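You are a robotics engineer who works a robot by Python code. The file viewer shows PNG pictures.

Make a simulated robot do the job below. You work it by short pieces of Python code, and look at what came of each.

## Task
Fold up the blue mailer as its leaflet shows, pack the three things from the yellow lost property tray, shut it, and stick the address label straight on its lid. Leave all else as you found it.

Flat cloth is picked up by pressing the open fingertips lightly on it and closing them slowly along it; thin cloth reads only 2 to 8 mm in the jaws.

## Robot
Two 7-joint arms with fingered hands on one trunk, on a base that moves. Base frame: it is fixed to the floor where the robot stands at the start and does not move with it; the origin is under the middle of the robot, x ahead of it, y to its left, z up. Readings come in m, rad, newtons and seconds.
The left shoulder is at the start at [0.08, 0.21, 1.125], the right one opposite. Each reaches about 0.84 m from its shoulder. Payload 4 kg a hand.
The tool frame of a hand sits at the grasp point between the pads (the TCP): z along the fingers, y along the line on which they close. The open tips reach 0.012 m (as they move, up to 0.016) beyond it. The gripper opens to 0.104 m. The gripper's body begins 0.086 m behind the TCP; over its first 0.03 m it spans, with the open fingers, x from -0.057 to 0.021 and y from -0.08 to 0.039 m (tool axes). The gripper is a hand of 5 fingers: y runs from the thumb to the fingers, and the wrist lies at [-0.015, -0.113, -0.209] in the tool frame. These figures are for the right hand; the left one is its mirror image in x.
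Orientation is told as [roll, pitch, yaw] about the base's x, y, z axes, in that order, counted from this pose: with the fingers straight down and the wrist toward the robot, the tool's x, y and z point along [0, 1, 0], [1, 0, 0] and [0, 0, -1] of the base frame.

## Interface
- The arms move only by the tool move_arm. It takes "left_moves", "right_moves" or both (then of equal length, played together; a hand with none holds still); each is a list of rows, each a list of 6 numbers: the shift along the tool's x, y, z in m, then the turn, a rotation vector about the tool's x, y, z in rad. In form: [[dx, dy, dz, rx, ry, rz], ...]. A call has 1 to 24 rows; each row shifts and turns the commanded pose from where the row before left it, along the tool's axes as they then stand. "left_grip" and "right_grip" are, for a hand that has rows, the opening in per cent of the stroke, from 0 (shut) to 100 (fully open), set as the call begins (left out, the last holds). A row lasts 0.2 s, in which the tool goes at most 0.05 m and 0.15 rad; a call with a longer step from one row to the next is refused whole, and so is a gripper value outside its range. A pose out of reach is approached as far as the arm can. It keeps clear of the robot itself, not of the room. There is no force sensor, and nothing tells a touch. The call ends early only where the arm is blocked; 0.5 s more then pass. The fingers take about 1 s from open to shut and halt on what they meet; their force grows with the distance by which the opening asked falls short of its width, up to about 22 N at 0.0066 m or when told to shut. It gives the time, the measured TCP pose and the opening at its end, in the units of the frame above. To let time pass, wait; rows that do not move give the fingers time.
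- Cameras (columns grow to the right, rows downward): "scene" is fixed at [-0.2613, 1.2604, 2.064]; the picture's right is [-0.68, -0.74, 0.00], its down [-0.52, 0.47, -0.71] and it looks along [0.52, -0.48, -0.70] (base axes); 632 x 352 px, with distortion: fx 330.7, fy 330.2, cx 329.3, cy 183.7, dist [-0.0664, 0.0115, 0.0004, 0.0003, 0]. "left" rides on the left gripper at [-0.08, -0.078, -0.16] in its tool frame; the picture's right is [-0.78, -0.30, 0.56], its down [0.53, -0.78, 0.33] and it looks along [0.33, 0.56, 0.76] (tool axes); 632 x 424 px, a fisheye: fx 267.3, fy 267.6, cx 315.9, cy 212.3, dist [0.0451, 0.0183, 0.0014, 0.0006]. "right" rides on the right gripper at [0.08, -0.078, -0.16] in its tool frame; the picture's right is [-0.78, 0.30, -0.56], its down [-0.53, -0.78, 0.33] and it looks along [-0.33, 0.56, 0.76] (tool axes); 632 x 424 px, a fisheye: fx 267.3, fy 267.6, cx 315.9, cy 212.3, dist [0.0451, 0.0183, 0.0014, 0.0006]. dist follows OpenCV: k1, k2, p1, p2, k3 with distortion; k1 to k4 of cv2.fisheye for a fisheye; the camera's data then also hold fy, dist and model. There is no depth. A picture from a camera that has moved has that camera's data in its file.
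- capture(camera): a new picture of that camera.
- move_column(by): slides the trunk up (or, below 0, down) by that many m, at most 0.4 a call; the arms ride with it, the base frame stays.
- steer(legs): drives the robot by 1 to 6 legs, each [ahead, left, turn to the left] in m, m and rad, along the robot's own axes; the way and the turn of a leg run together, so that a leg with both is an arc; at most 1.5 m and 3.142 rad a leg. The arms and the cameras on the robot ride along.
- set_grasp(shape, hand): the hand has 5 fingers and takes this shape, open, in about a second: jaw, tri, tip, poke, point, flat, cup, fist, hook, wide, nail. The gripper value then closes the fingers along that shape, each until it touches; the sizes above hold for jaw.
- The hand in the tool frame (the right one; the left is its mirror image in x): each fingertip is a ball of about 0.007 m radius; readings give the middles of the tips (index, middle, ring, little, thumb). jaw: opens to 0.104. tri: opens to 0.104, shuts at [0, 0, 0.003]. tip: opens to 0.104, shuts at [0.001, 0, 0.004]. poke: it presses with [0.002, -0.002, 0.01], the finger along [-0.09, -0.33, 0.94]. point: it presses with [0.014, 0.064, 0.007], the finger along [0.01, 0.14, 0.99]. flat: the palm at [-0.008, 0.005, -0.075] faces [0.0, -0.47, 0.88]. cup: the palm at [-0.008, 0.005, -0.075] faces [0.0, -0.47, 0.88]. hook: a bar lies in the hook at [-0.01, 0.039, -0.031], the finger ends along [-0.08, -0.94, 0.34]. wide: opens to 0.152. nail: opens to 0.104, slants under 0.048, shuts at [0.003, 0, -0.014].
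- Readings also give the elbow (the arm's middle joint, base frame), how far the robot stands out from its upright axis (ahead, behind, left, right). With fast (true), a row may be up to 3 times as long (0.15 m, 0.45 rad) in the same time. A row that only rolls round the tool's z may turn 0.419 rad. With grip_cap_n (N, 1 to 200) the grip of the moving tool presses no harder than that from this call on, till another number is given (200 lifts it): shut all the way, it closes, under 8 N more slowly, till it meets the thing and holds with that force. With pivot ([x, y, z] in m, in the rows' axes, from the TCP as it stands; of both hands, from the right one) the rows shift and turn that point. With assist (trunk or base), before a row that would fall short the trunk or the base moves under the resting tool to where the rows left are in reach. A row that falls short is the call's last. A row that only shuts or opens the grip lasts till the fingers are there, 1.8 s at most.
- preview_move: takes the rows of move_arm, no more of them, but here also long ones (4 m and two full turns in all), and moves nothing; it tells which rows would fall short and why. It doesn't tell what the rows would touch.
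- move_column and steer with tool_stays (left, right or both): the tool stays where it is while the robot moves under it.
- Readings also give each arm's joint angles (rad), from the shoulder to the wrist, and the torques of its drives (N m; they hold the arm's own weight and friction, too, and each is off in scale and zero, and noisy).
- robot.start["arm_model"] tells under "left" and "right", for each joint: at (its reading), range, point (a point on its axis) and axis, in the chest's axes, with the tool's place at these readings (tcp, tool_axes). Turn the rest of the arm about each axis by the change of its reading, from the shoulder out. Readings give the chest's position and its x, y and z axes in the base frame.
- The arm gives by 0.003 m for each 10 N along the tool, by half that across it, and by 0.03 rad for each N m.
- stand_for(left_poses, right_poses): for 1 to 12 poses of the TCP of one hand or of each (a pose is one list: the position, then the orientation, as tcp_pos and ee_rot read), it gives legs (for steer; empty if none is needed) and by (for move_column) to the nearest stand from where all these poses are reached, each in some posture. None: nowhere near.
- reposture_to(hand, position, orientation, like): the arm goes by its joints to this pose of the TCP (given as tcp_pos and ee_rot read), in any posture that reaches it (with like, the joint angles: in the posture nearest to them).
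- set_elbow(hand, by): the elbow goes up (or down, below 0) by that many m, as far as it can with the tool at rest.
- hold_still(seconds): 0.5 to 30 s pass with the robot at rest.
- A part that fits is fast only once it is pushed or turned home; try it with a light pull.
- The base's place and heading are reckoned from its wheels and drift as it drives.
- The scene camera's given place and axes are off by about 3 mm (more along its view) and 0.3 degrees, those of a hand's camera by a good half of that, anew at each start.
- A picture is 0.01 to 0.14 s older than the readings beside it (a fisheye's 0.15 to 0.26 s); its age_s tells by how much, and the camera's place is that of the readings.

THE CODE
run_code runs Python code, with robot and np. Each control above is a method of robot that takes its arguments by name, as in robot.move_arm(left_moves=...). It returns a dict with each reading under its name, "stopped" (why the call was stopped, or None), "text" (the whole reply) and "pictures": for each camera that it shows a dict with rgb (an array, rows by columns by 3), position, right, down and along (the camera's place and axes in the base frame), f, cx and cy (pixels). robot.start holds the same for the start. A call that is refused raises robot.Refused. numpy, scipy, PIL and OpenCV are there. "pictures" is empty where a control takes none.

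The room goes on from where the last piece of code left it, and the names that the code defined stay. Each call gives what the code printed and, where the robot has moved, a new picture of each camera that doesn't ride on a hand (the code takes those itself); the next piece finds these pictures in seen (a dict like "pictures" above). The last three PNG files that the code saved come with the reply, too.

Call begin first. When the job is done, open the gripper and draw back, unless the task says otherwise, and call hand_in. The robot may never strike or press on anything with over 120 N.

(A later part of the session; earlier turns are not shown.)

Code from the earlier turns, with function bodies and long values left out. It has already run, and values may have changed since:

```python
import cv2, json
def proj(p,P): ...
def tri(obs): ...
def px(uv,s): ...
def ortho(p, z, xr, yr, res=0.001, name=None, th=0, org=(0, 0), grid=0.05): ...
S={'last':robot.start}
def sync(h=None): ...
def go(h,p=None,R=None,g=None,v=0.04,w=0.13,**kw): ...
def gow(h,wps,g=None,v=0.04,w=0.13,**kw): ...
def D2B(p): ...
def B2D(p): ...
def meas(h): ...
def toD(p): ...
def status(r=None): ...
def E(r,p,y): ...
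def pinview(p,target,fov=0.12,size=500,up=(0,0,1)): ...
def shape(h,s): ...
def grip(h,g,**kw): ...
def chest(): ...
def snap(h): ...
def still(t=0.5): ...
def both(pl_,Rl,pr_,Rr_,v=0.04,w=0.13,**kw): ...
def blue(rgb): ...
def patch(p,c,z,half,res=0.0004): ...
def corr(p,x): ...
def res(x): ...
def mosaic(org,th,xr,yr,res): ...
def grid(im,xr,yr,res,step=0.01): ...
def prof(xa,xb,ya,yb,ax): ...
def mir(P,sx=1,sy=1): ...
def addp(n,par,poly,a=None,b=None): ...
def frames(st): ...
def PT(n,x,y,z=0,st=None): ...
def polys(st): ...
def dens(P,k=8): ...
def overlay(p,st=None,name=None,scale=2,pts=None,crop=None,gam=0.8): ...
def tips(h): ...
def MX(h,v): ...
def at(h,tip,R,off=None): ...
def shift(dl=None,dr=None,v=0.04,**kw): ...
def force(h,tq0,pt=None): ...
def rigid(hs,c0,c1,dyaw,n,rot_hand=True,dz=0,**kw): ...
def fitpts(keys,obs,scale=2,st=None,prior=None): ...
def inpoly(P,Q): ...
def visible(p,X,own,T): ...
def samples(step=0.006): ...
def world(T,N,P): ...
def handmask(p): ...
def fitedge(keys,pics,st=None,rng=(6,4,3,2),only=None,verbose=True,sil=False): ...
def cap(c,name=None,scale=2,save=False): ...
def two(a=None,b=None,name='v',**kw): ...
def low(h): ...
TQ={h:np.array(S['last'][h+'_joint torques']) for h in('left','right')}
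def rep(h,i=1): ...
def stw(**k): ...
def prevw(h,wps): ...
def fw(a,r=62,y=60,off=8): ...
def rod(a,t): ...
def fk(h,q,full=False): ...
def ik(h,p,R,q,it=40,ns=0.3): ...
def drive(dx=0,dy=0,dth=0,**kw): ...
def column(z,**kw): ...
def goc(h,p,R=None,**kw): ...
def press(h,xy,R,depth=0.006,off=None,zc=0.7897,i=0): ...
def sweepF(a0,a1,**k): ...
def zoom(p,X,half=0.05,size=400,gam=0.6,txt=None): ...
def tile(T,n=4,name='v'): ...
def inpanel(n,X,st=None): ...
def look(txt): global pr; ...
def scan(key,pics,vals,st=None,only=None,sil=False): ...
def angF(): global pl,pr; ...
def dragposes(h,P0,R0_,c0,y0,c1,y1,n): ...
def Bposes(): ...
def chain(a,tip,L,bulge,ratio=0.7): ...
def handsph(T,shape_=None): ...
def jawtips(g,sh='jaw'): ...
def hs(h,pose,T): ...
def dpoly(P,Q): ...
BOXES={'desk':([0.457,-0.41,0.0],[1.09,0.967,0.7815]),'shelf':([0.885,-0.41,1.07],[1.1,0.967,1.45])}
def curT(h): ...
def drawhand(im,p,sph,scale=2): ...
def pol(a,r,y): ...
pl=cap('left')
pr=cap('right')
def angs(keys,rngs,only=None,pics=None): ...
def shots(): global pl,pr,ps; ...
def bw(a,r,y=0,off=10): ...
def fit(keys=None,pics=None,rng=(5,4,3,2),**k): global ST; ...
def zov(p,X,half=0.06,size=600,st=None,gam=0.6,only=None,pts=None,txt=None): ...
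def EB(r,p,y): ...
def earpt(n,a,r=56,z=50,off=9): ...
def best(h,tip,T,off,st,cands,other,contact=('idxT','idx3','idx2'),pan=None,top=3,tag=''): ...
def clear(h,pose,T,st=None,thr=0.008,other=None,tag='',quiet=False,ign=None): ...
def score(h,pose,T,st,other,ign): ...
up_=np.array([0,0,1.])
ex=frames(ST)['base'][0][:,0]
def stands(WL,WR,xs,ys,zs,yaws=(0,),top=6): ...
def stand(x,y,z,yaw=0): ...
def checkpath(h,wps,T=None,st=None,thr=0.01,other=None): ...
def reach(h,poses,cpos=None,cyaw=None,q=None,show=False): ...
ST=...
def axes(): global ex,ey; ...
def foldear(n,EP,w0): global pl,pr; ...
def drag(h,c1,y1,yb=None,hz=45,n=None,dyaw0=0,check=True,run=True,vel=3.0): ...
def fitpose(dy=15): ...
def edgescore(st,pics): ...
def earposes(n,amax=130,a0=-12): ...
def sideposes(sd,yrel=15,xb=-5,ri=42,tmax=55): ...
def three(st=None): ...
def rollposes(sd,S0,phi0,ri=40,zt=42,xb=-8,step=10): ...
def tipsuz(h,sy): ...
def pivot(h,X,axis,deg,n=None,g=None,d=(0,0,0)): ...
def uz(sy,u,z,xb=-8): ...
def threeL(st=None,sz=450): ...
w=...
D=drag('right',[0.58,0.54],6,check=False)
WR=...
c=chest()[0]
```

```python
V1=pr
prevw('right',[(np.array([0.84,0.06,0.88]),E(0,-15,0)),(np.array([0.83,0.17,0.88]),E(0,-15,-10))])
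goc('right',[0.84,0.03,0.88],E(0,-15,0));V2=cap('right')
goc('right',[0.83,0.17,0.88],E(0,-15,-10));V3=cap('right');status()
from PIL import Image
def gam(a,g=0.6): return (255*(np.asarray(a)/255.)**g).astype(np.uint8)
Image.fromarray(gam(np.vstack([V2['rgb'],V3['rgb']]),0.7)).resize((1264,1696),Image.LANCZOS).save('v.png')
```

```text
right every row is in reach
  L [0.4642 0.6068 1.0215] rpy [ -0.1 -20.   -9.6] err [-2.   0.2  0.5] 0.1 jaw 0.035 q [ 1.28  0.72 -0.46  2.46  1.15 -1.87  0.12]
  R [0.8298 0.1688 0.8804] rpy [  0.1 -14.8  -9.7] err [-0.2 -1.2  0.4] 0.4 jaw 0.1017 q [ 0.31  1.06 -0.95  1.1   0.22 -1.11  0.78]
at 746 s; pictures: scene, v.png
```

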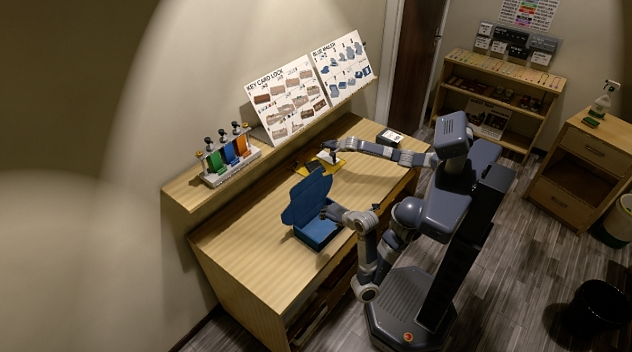

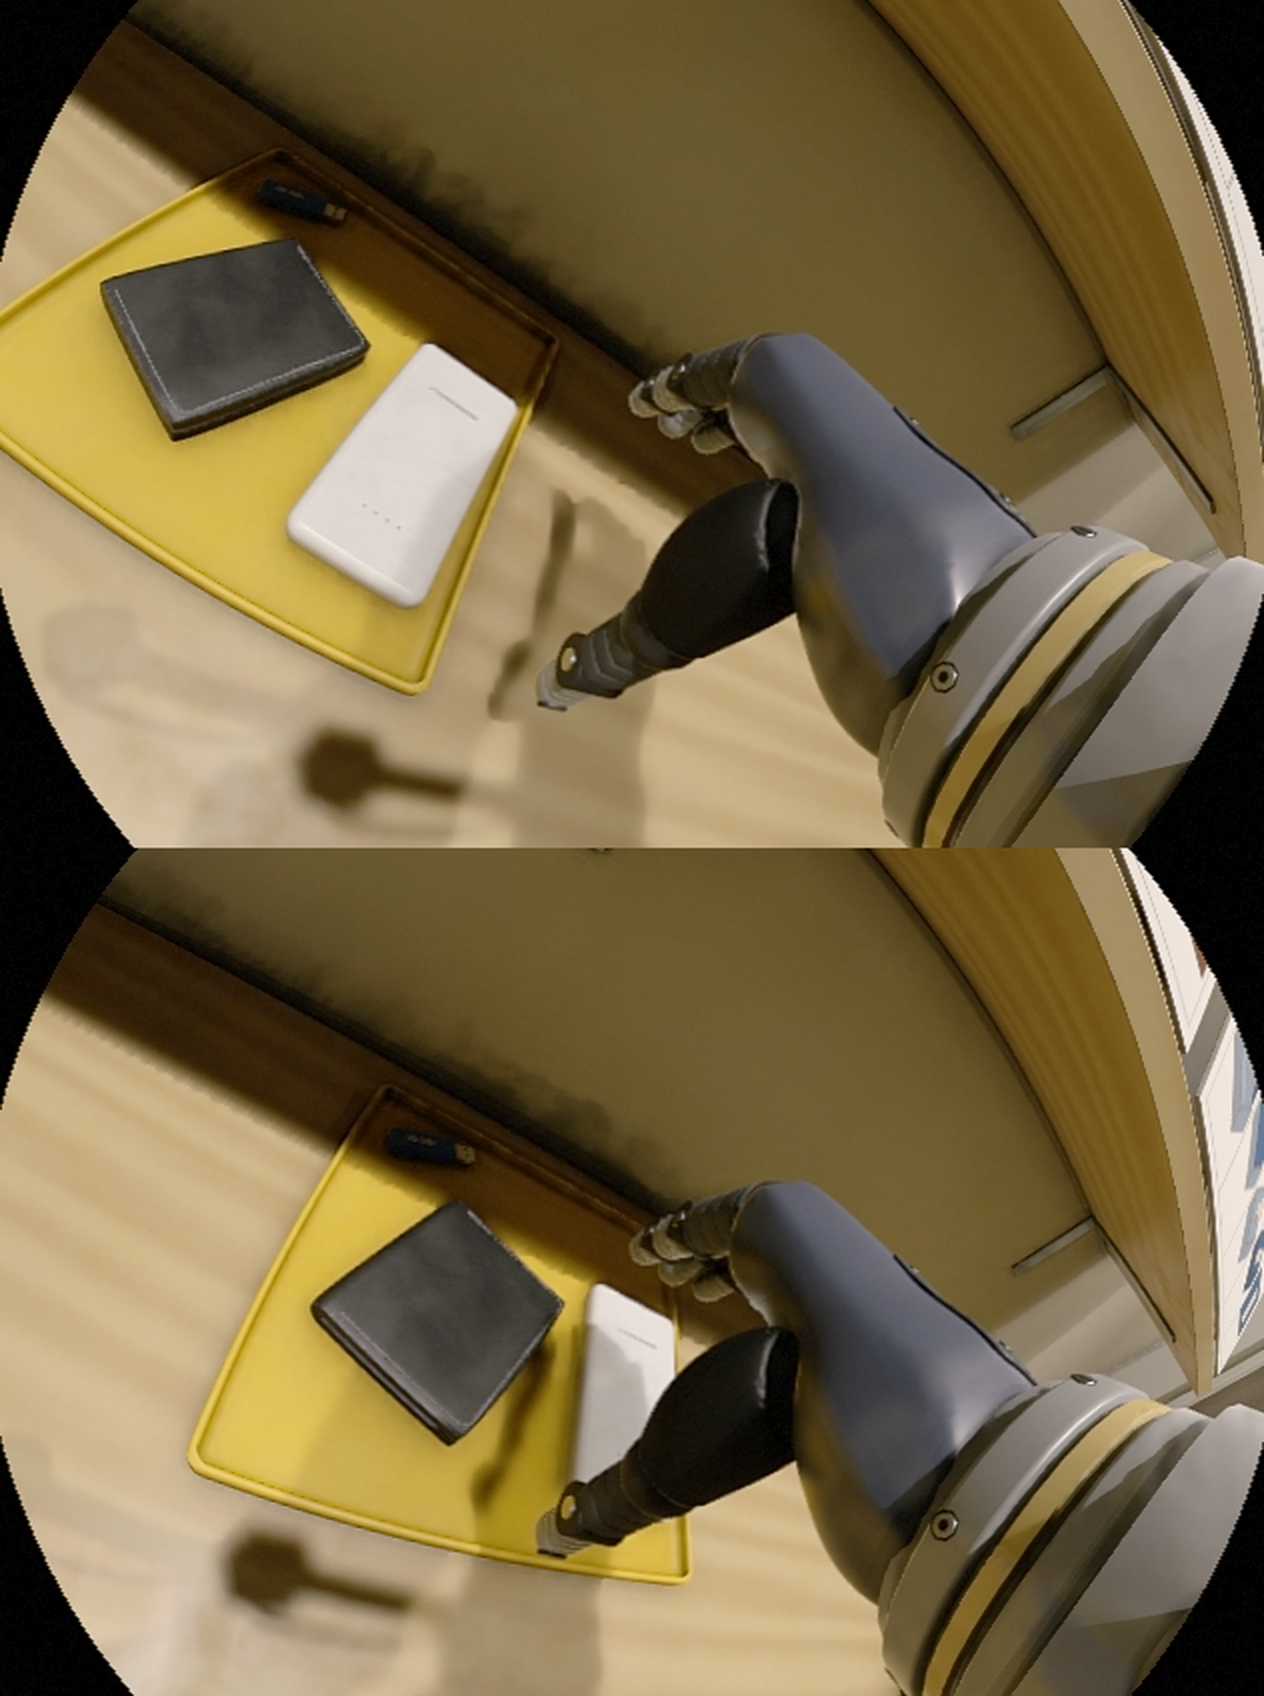

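```python
def T3(*uv):
    ob=[(p,px((u[0],u[1]%848),2)) for p,u in zip([V1,V2,V3],uv) if u is not None]
    return tri(ob)
print('wallet top',T3((252,1130),(101,281),(312,1304)),T3((395,1092),(296,239),(457,1201)),T3((455,1176),(370,345),(564,1302)),T3((318,1233),(175,422),(457,1430)))
print('wallet bot',T3((318,1246),(174,441),(450,1446)))
print('tray',T3((133,1203),None,(189,1467)),T3((492,1427),(420,694),(690,1582)),T3((367,1011),(278,149),(387,1086)),T3((597,1174),(558,339),None))
print('bank text',T3((518,1221),(454,403),(638,1339)))
print('usb',T3((418,1067),(336,213),(465,1155)),T3((378,1048),(288,193),(420,1140)))
ims=[ortho(p,0.80,(0.76,1.06),(0.02,0.33),0.0005) for p in (V1,V2,V3)]
ims.append(ortho(V3,0.793,(0.95,1.05),(0.19,0.2933),0.0005/3,grid=0.01))
ims=[gam(cv2.resize(i,(620,600)),g) for i,g in zip(ims,(0.6,0.6,0.6,0.45))]
tile(ims,2)
```

```text
wallet top (array([0.8609, 0.2771, 0.7977]), [0.001, 0.0007, 0.0004]) (array([0.962 , 0.229 , 0.7978]), [0.0019, 0.0013, 0.0007]) (array([0.9231, 0.1525, 0.8013]), [0.0001, 0.0005, 0.0006]) (array([0.8268, 0.1987, 0.7992]), [0.0012, 0.0009, 0.0017])
wallet bot (array([0.8239, 0.1967, 0.7895]), [0.0005, 0.0007, 0.0003])
tray (array([0.7784, 0.2974, 0.7899]), [0.0011, 0.0011]) (array([0.78  , 0.0561, 0.7953]), [0.0012, 0.0009, 0.0013]) (array([1.0319, 0.3014, 0.793 ]), [0.0009, 0.0005, 0.0006]) (array([0.9673, 0.0692, 0.8413]), [0.0001, 0.0001])
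bank text (array([0.9212, 0.0979, 0.8015]), [0.0001, 0.0004, 0.0005])
usb (array([1.0142, 0.2337, 0.7886]), [0.0008, 0.0007, 0.0004]) (array([0.9989, 0.2653, 0.7933]), [0.0008, 0.0008, 0.0006])
at 746 s; pictures: v.png
```

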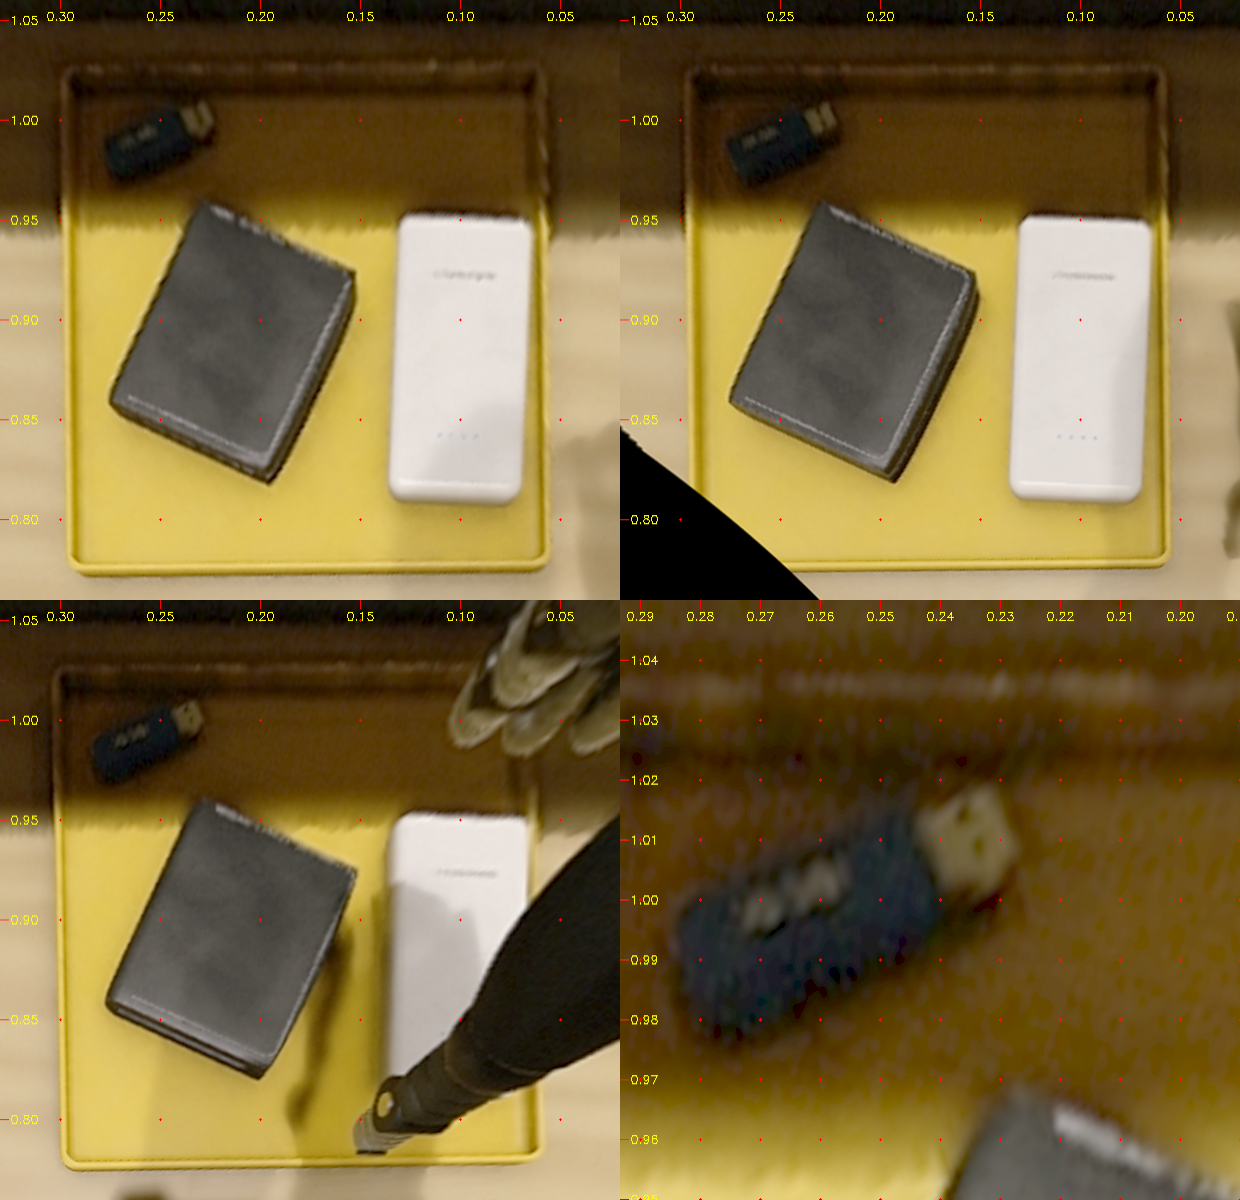

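```python
Pw=(np.array([0.892,0.214,0.797]),E(0,0,65));Pb=(np.array([0.884,0.11,0.797]),E(0,0,88));Pu=(np.array([0.997,0.262,0.796]),E(0,-10,23))
Qw=(np.array([0.585,0.54,0.797]),E(0,0,85));Qb=(np.array([0.585,0.54,0.812]),E(0,0,0));Qu=(np.array([0.585,0.45,0.797]),E(0,0,30))
import time
for nm,WR in (('w',[Pw]),('b',[Pb]),('u',[Pu]),('wq',[Pw,Qw])):
    t0=time.time();print(nm);stands(None,WR,[0.12,0.15],[-0.15,0.0,0.15,0.3],[1.06,1.16],(20,40,60),top=5);print(time.time()-t0)
```

```text
w
[ 0.78  0.15  0.15  1.06 40.    9.    0.78]
[ 0.75  0.15  0.15  1.16 40.    9.    0.75]
[ 0.75  0.12  0.    1.06 60.    9.    0.75]
[ 0.74  0.15  0.    1.16 60.    9.    0.74]
[ 0.7   0.15  0.    1.06 60.    9.    0.7 ]
0.7968170642852783
b
[ 0.6   0.15 -0.15  1.06 60.    9.    0.6 ]
[ 0.58  0.15  0.    1.16 60.    9.    0.58]
[ 0.55  0.15  0.    1.06 40.    9.    0.55]
[ 0.55  0.12  0.    1.06 60.    9.    0.55]
[ 0.53  0.15  0.    1.06 60.    9.    0.53]
0.7794265747070312
u
[ 0.83  0.15  0.3   1.06 40.    9.    0.83]
[ 0.7   0.12  0.15  1.06 60.    9.    0.7 ]
[ 0.67  0.15  0.15  1.16 60.    9.    0.67]
[ 0.67  0.15  0.15  1.06 40.    9.    0.67]
[ 0.66  0.15  0.15  1.06 60.    9.    0.66]
0.7828989028930664
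wq
[ 0.78  0.15  0.15  1.06 40.    9.    0.78]
[ 0.75  0.15  0.15  1.16 40.    9.    0.75]
[ 0.75  0.12  0.    1.06 60.    9.    0.75]
[ 0.74  0.15  0.    1.16 60.    9.    0.74]
[ 0.7   0.15  0.    1.06 60.    9.    0.7 ]
1.215327262878418
at 746 s; pictures: none, as the robot has not moved
```

```python
ALL=[Pw,Qw,Pw,Pb,Qb,Pu,Qu]
stands(None,ALL,[0.10,0.12],[0.0,0.05,0.1,0.15],[1.10,1.16],(40,50,60),top=8)
reach('right',ALL,[0.12,0.07,1.13],50,show=True)
```

```text
[ 0.33  0.12  0.05  1.16 60.    9.    0.33]
[ 0.31  0.12  0.1   1.16 60.    9.    0.31]
[ 0.3   0.12  0.05  1.1  60.    9.    0.3 ]
[ 0.3   0.12  0.    1.1  60.    9.    0.3 ]
[ 0.29  0.12  0.1   1.1  50.    9.    0.29]
[ 0.28  0.1   0.05  1.1  60.    9.    0.28]
[ 0.25  0.12  0.1   1.16 50.    9.    0.25]
[ 0.23  0.12  0.15  1.1  40.    9.    0.23]
[ 0.95  1.13 -0.96  0.68  1.27 -1.08 -0.78] e 0.000 elbow [ 0.6  -0.04  0.99]
[ 0.27  1.09 -1.12  0.93  0.98 -0.96 -0.09] e 0.000 elbow [0.56 0.13 0.98]
[ 0.95  1.13 -0.95  0.68  1.26 -1.08 -0.78] e 0.000 elbow [ 0.6  -0.04  0.99]
[ 1.04  1.21 -0.87  0.43  1.44 -1.4  -1.45] e 0.000 elbow [ 0.6  -0.07  1.01]
[-0.21  1.15 -0.82  0.62  0.09 -1.57  1.51] e 0.000 elbow [0.47 0.23 1.  ]
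[ 0.62  1.22 -0.78  0.27  0.68 -0.6   0.07] e 0.000 elbow [0.6  0.05 1.01]
[ 0.32  0.84 -1.06  1.38  0.16 -1.49  1.06] e 0.000 elbow [0.52 0.09 0.92]
at 746 s; pictures: none, as the robot has not moved
```

```python
def draw(p,lines,scale=2,g=0.7,crop=None):
    im=np.ascontiguousarray(gam(cv2.resize(p['rgb'],None,fx=scale,fy=scale,interpolation=cv2.INTER_CUBIC),g))
    for P,c in lines:
        for u in (proj(p,np.array(P,float).reshape(-1,3))+0.5)*scale-0.5:
            if np.all(np.abs(u)<5000): cv2.circle(im,(int(round(u[0])),int(round(u[1]))),1,c,-1)
    return im
ys=np.arange(-0.41,0.97,0.01)
L=[([[0.885,y,1.07] for y in ys],(255,0,0)),([[0.885,y,1.09] for y in ys],(0,255,0))]
ims=[draw(p,L)[:,632:] for p in (V1,V2,V3)]+[draw(pl,L)[:,200:832]]
Image.fromarray(np.vstack([np.hstack(ims[:2]),np.hstack(ims[2:])])).save('v.png')
```

```text
at 746 s; pictures: v.png
```

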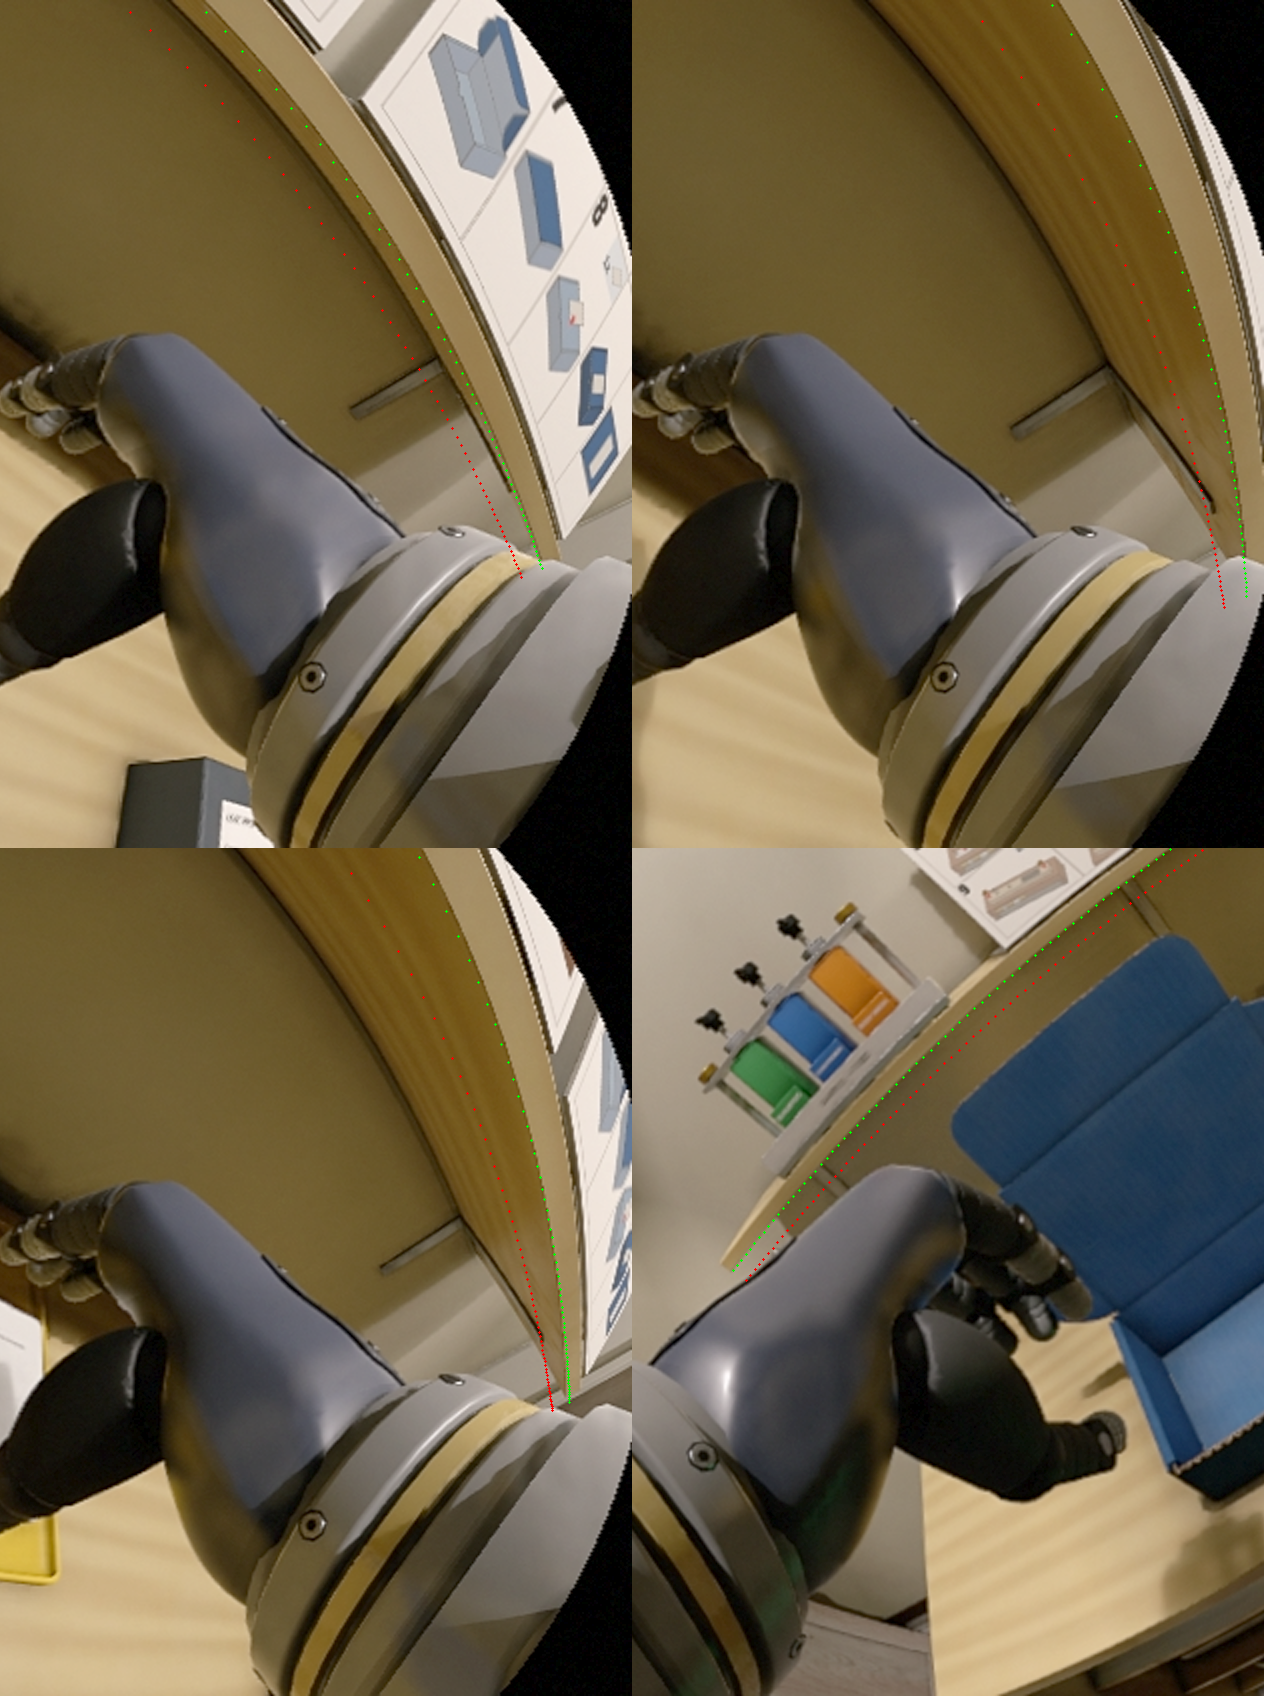

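```python
BOXES['shelf']=([0.885,-0.41,1.089],[1.1,0.967,1.45]);BOXES['bracket']=([0.91,0.25,1.083],[1.1,0.31,1.09])
c=chest()[0]
go('right',[0.74,0.12,0.93],E(0,-10,0))
both(c+[0.32,0.30,-0.10],E(0,-20,0),c+[0.39,-0.26,-0.11],E(0,-15,0))
stand(0.115,0.07,1.14,55);status();print(S['last']['stands out'])
```

```text
chest [0.1142 0.073  1.1415] 54.6
  L [0.0689 0.516  1.0368] rpy [ -0.1 -19.9  51.1] err [0. 0. 0.] 0.0 jaw 0.035 q [ 1.47  0.78 -0.5   2.52  1.25 -1.86  0.24]
  R [0.5687 0.2735 1.0173] rpy [  0.1 -14.   54.8] err [0. 0. 0.] 0.0 jaw 0.1017 q [ 1.07  0.91 -0.8   2.33  0.76 -1.81  0.49]
[0.498, 0.27, 0.483, 0.492]
at 754 s; pictures: scene
```

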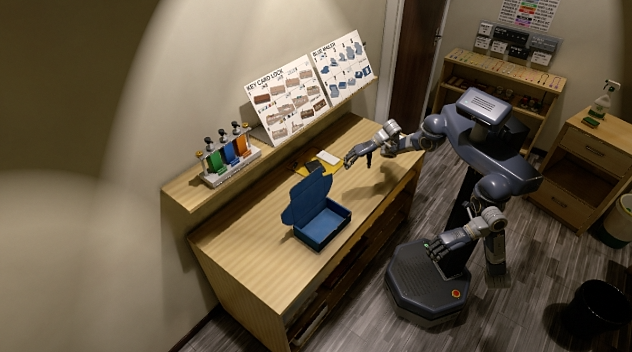

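```python
pr=cap('right');A1=pr
fit(['x','y','yaw'],[pr],rng=(12,8,5,3));axes()
w=[(np.array([0.66,0.15,0.95]),E(0,-5,60)),(np.array([0.80,0.20,0.86]),E(0,0,65)),(np.array([0.86,0.214,0.825]),E(0,0,65))]
checkpath('right',w,thr=0.03);prevw('right',w)
gow('right',w[:2]);goc('right',*w[2]);pr=cap('right');status()
tile([overlay(A1,scale=1),pr['rgb'],gam(cv2.resize(ortho(pr,0.80,(0.79,1.02),(0.02,0.363),0.0005),(632,424)),0.7),gam(cv2.resize(ortho(V2,0.80,(0.79,1.02),(0.02,0.363),0.0005),(632,424)),0.7)],2)
```

```text
edge {'x': 0.5853, 'y': 0.522, 'yaw': -2.4} n 562 med 0.51
right path {}
right every row is in reach
  L [0.0681 0.5143 1.0388] rpy [ -0.1 -19.9  51.1] err [-0.8 -1.7  2. ] 0.1 jaw 0.035 q [ 1.48  0.78 -0.5   2.52  1.25 -1.86  0.24]
  R [0.861  0.2164 0.8237] rpy [ 0.   0.1 65.1] err [ 1.   2.4 -1.3] 0.1 jaw 0.1017 q [ 1.09  0.98 -0.74  0.96  1.01 -1.25 -0.71]
at 759 s; pictures: scene, v.png
```

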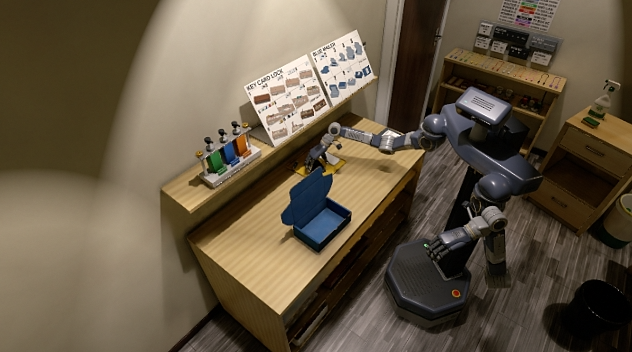

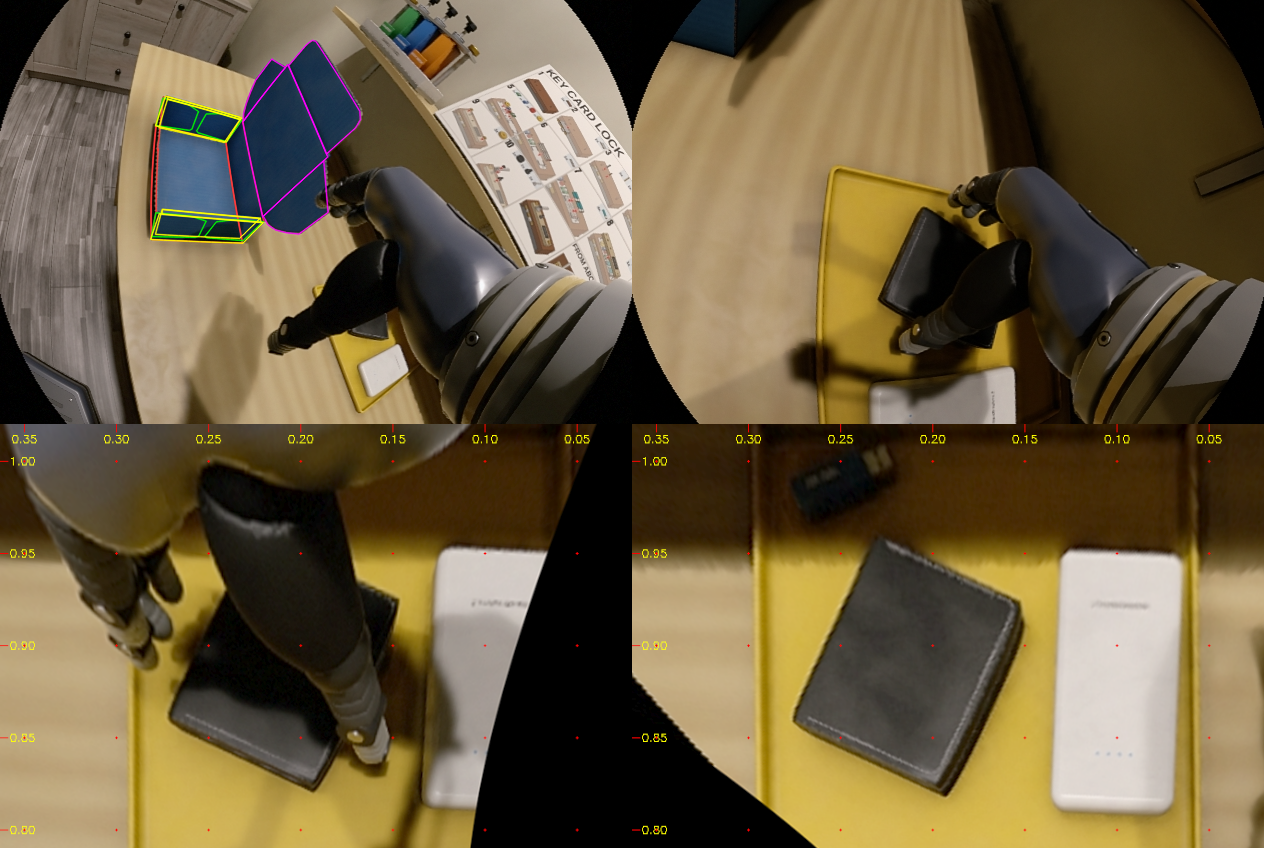

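```python
Rw=E(0,0,64.7);G=np.array([0.893-0.0027,0.211+0.0013,0.7978])
prevw('right',[(G+up_*0.022,Rw),(G,Rw)])
goc('right',G+up_*0.02,Rw);TQ['right']=np.array(S['last']['right_joint torques']);go('right',G,Rw,v=0.01);rep('right');print(tips('right'))
p1=cap('right')
grip('right',68);status();print(tips('right'))
go('right',G+[0,0,0.015],v=0.008);status();p2=cap('right')
tile([zoom(p1,G,0.09,600),zoom(p2,G,0.09,600)],2)
```

```text
right every row is in reach
r cmd [0.8903 0.2123 0.7978] err [ 1.3 -0.5  0.5] tipz [795.1 793.7 798.9 817.5 796.4] F [-0.5 -0.4  0.4]
[[0.9108 0.2673 0.7951]
 [0.9276 0.2611 0.7937]
 [0.9413 0.2539 0.7989]
 [0.9548 0.2446 0.8175]
 [0.8656 0.1576 0.7964]]
  L [0.0683 0.5144 1.0387] rpy [ -0.1 -19.9  51.1] err [-0.6 -1.6  1.9] 0.1 jaw 0.035 q [ 1.47  0.78 -0.5   2.52  1.25 -1.86  0.24]
  R [0.8903 0.2127 0.7975] rpy [-0.3  0.2 64.7] err [ 0.   0.4 -0.3] 0.4 jaw 0.0892 q [ 1.03  1.04 -0.73  0.73  1.07 -1.16 -0.83]
[[0.9071 0.2604 0.7936]
 [0.9215 0.253  0.7938]
 [0.9361 0.2451 0.7974]
 [0.9484 0.2385 0.8116]
 [0.868  0.1694 0.7934]]
  L [0.0682 0.5143 1.0388] rpy [ -0.1 -19.9  51.1] err [-0.7 -1.7  2. ] 0.1 jaw 0.035 q [ 1.48  0.78 -0.49  2.52  1.25 -1.86  0.24]
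  R [0.8912 0.211  0.8125] rpy [-0.3  0.1 64.6] err [ 0.9 -1.3 -0.3] 0.4 jaw 0.0884 q [ 1.04  1.06 -0.73  0.76  1.07 -1.19 -0.81]
at 763 s; pictures: scene, v.png
```

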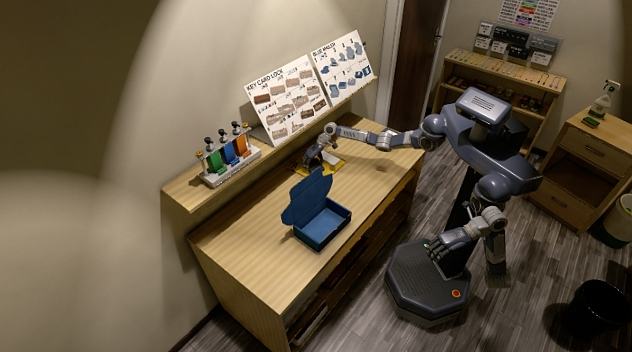

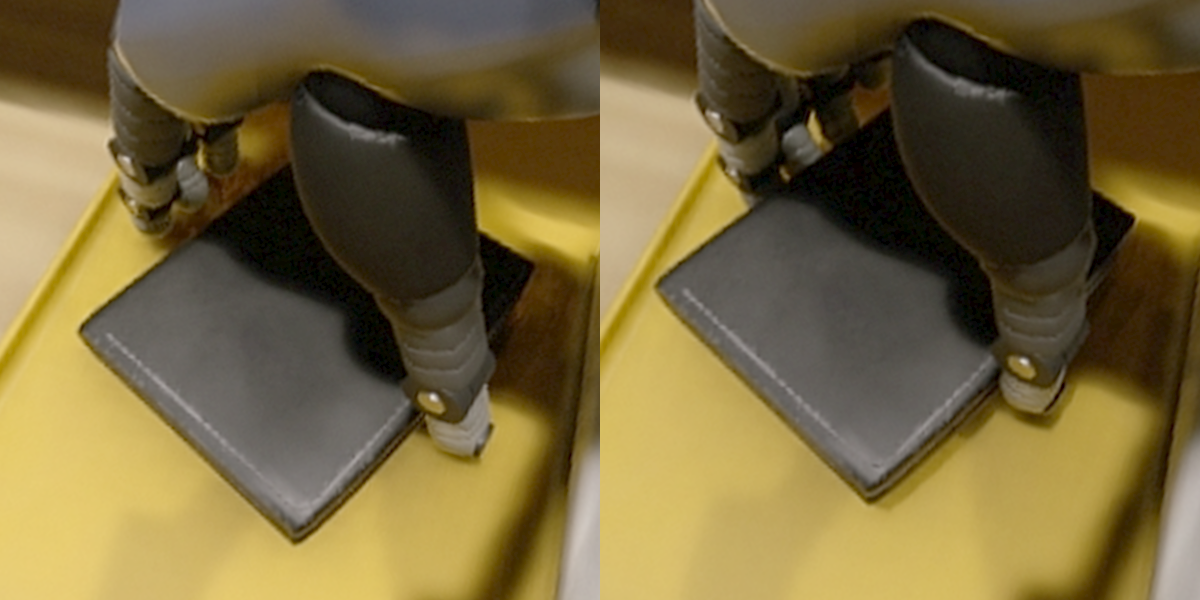

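```python
Rq=EB(0,0,88)
Q=PT('base',-1,15,0);Q[2]=0.7835+0.0015+0.0135
w=[(np.array([0.82,0.20,0.825]),Rw),(np.array([0.72,0.18,0.85]),E(0,0,70)),(np.array([0.57,0.22,0.89]),E(0,0,80)),(np.array([0.56,0.33,0.895]),Rq),(np.array([0.565,0.52,0.895]),Rq),(Q+up_*0.085,Rq)]
checkpath('right',w+[(Q,Rq)],thr=0.03);prevw('right',w+[(Q,Rq)])
gow('right',w,v=0.03);status()
pr=cap('right');fit(['x','y','yaw'],[pr]);overlay(pr,name='v');None
```

```text
right path {'desk': ('idxT', 6, 41), 'shelf': ('wrist', 30, 0), 'SR': ('idxT', 26, 25), 'TR': ('idxT', 26, 25), 'IR': ('thT', 26, 31), 'lid': ('palm', 22, 41), 'B': ('lit1', 25, 41), 'tuck': ('wrist', 26, 41), 'TL': ('mid1', 28, 40), 'IL': ('mid1', 28, 40), 'base': ('idxT', 2, 41), 'wR': ('wrist', 27, 41)}
right every row is in reach
  L [0.0683 0.5158 1.0383] rpy [ -0.1 -19.9  51.1] err [-0.6 -0.2  1.5] 0.1 jaw 0.035 q [ 1.48  0.79 -0.49  2.52  1.26 -1.86  0.24]
  R [0.5861 0.5361 0.8831] rpy [-0.4  0.1 85.8] err [ 1.1 -1.  -0.4] 0.4 jaw 0.0864 q [ 0.39  1.08 -0.89  1.15  0.85 -1.24 -0.1 ]
edge {'x': 0.59, 'y': 0.5193, 'yaw': -3.2} n 213 med 0.22
at 769 s; pictures: scene, v.png
```

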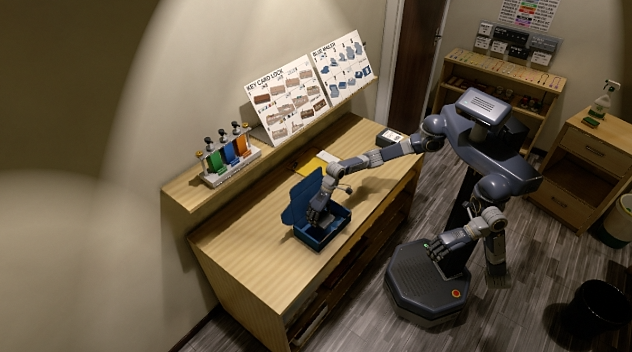

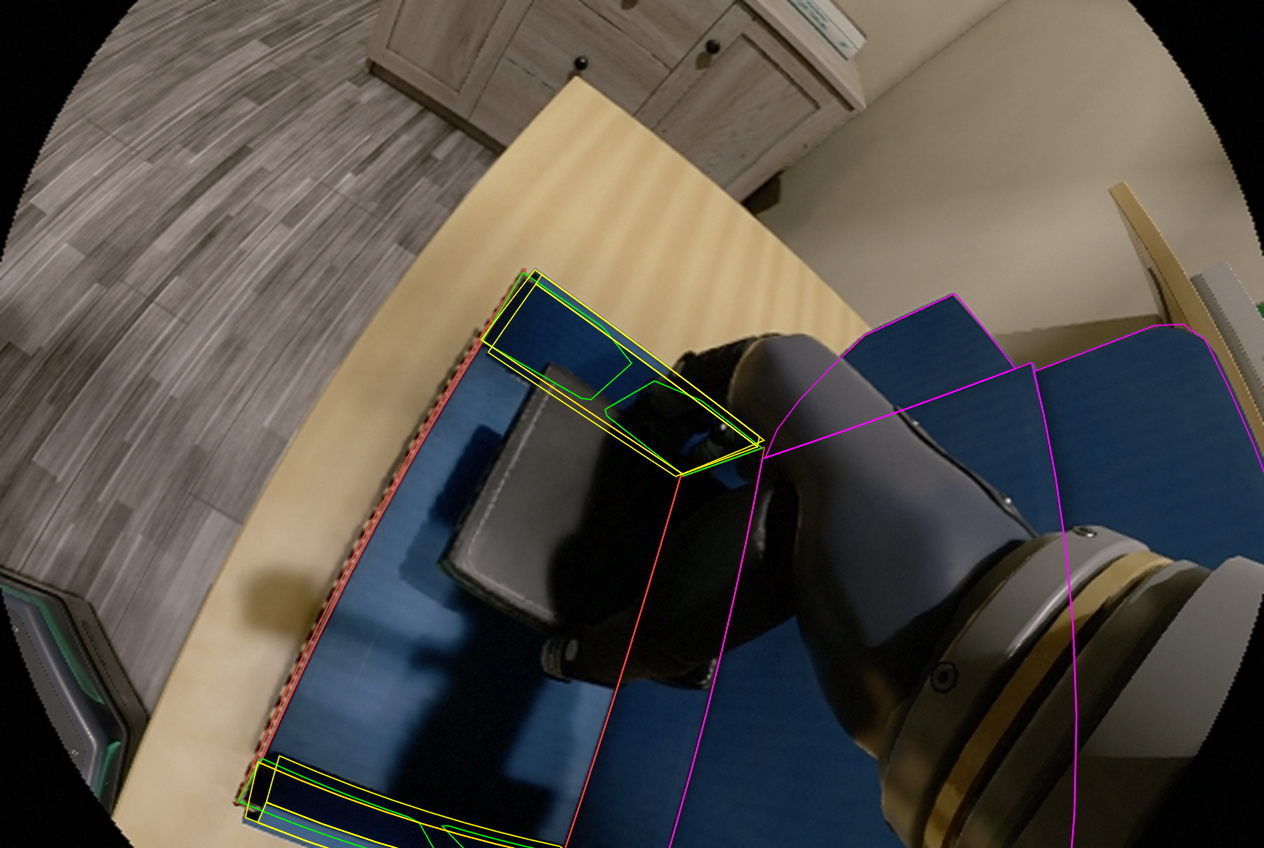

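```python
axes();Rq=EB(0,0,88);Q=PT('base',-1,15,0);Q[2]=0.7972
go('right',Q+up_*0.06,Rq,v=0.015);go('right',Q+up_*0.012,Rq,v=0.015);TQ['right']=np.array(S['last']['right_joint torques'])
go('right',Q,Rq,v=0.005);rep('right');status()
grip('right',100);go('right',Q+up_*0.1-ex*0.005,Rq,v=0.025);sync('right')
pr=cap('right');fit(['x','y','yaw'],[pr]);overlay(pr,name='v');None
```

```text
r cmd [0.5899 0.5344 0.7972] err [ 0.8 -1.1 -0.9] tipz [791.3 790.8 794.9 810.6 793.7] F [ 0.3 -1.3  3.3]
  L [0.0684 0.5161 1.0381] rpy [ -0.1 -19.9  51.1] err [-0.5  0.1  1.3] 0.0 jaw 0.035 q [ 1.48  0.79 -0.49  2.52  1.26 -1.86  0.24]
  R [0.5907 0.5333 0.7963] rpy [-0.5  0.1 84.8] err [ 0.8 -1.1 -0.9] 0.5 jaw 0.087 q [ 0.39  0.94 -0.94  1.06  0.8  -1.06 -0.15]
edge {'x': 0.5925, 'y': 0.5242, 'yaw': -3.3} n 235 med 0.46
at 776 s; pictures: scene, v.png
```

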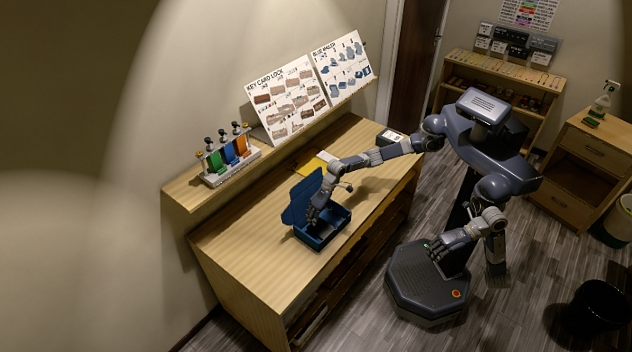

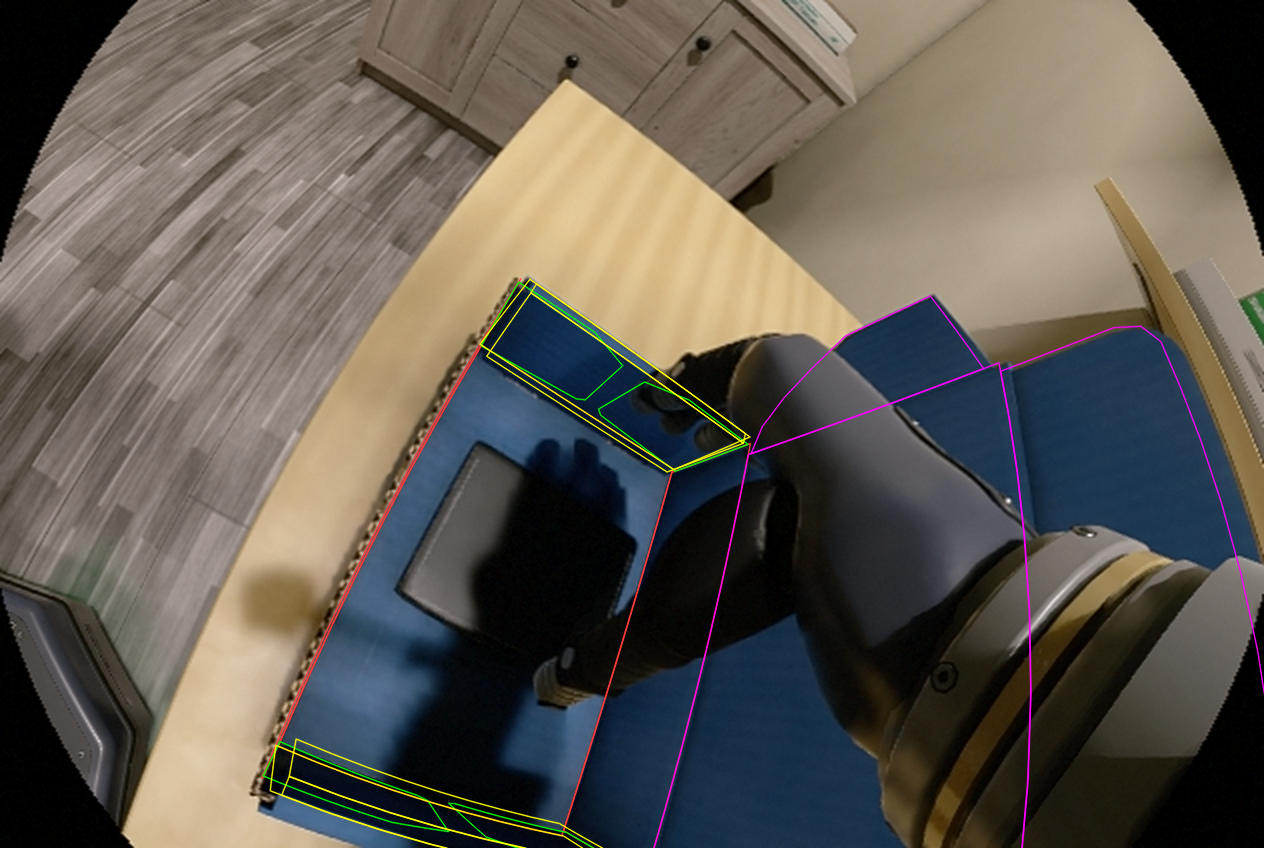

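```python
gow('right',[(np.array([0.55,0.50,0.90]),Rq),(np.array([0.55,0.33,0.93]),E(0,0,70))]);sync('right')
pr=cap('right');ST.update(x=0.589,y=0.52,lid=-3);fit(['x','y','yaw','lid','tuck','B'],[pr],rng=(8,6,4,3,2));axes();overlay(pr,name='v');status()
```

```text
edge {'x': 0.5894, 'y': 0.5161, 'yaw': -3.1, 'lid': -1.6, 'tuck': -1.8, 'B': 88.5} n 372 med 0.32
  L [0.0688 0.5163 1.0381] rpy [ -0.1 -19.9  51.1] err [-0.   0.3  1.3] 0.0 jaw 0.035 q [ 1.47  0.79 -0.5   2.52  1.25 -1.86  0.24]
  R [0.5492 0.3314 0.9294] rpy [ 0.2 -0.2 70.6] err [0. 0. 0.] 0.0 jaw 0.1017 q [ 0.9   0.79 -0.94  2.04  0.73 -1.71  0.23]
at 778 s; pictures: scene, v.png
```

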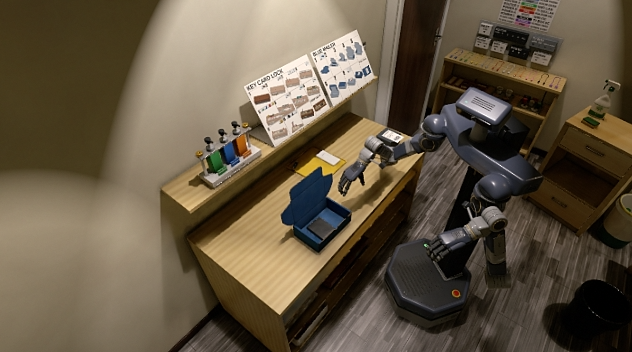

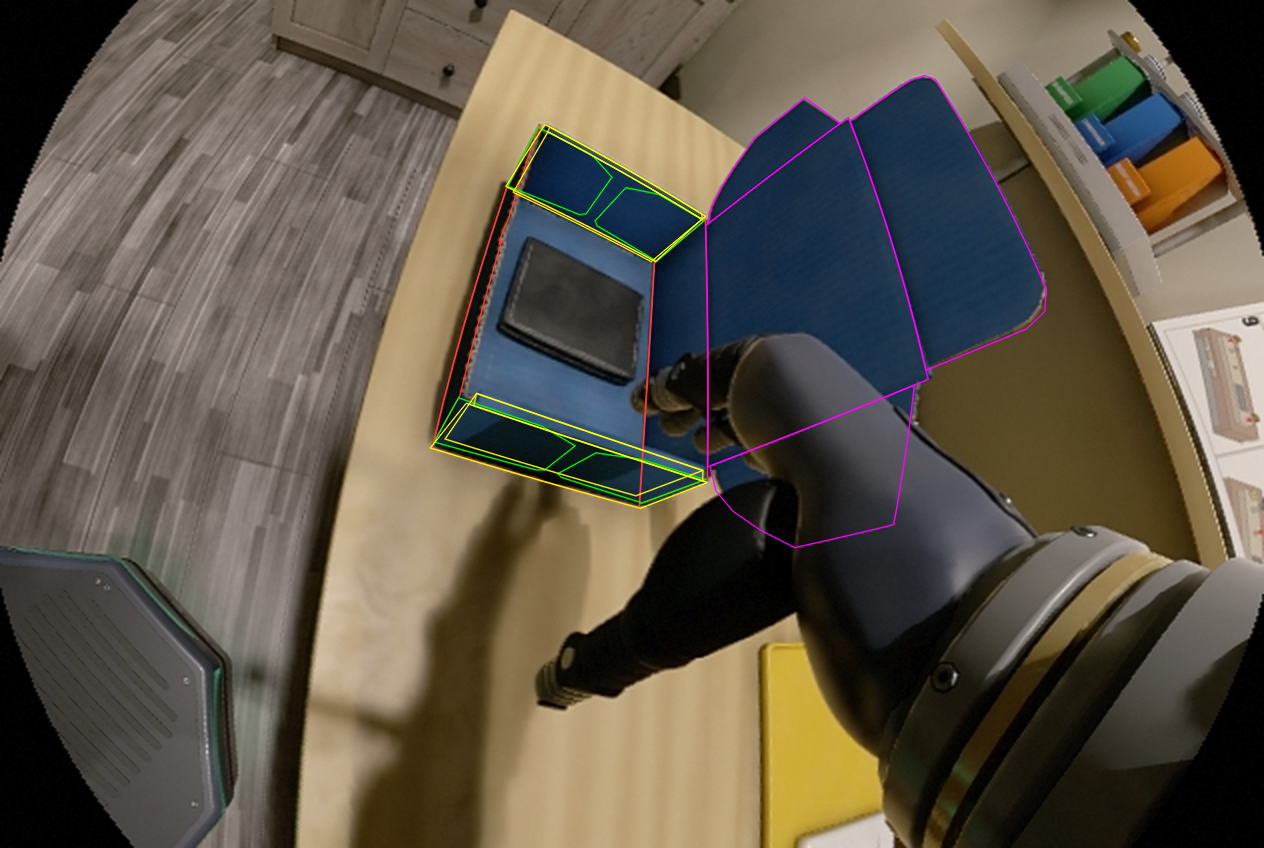

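```python
gow('right',[(np.array([0.60,0.20,0.93]),E(0,0,40)),(np.array([0.76,0.12,0.88]),E(0,0,5))],v=0.035)
shape('right','wide');print(curT('right'),S['last']['right_finger_gap'])
grip('right',88);print(curT('right'),S['last']['right_finger_gap'])
grip('right',100)
goc('right',[0.84,0.075,0.85],E(0,0,-2));pr=cap('right');B1=pr;status()
tile([zoom(pr,np.array([0.885,0.1,0.8]),0.11,600),gam(ortho(pr,0.8015,(0.76,1.0),(0.0,0.24),0.0004),0.8)],2)
```

```text
[[ 0.0059  0.0824 -0.0141]
 [-0.0109  0.0808 -0.0106]
 [-0.0266  0.0785 -0.0132]
 [-0.0447  0.0728 -0.0324]
 [ 0.0017 -0.084  -0.0148]] 0.1507
[[ 0.0056  0.0728 -0.0075]
 [-0.0114  0.0733 -0.0063]
 [-0.0271  0.0737 -0.0093]
 [-0.0426  0.0692 -0.0292]
 [ 0.0002 -0.0743 -0.007 ]] 0.1338
  L [0.0695 0.5152 1.0382] rpy [ -0.1 -19.9  51.1] err [ 0.6 -0.8  1.4] 0.1 jaw 0.035 q [ 1.47  0.78 -0.5   2.52  1.25 -1.86  0.23]
  R [0.8401 0.0738 0.8501] rpy [-0.1 -0.2 -2. ] err [ 0.1 -1.2  0.1] 0.2 wide 0.1521 q [ 1.35  0.74 -0.78  1.53  0.24 -1.46  0.48]
at 787 s; pictures: scene, v.png
```

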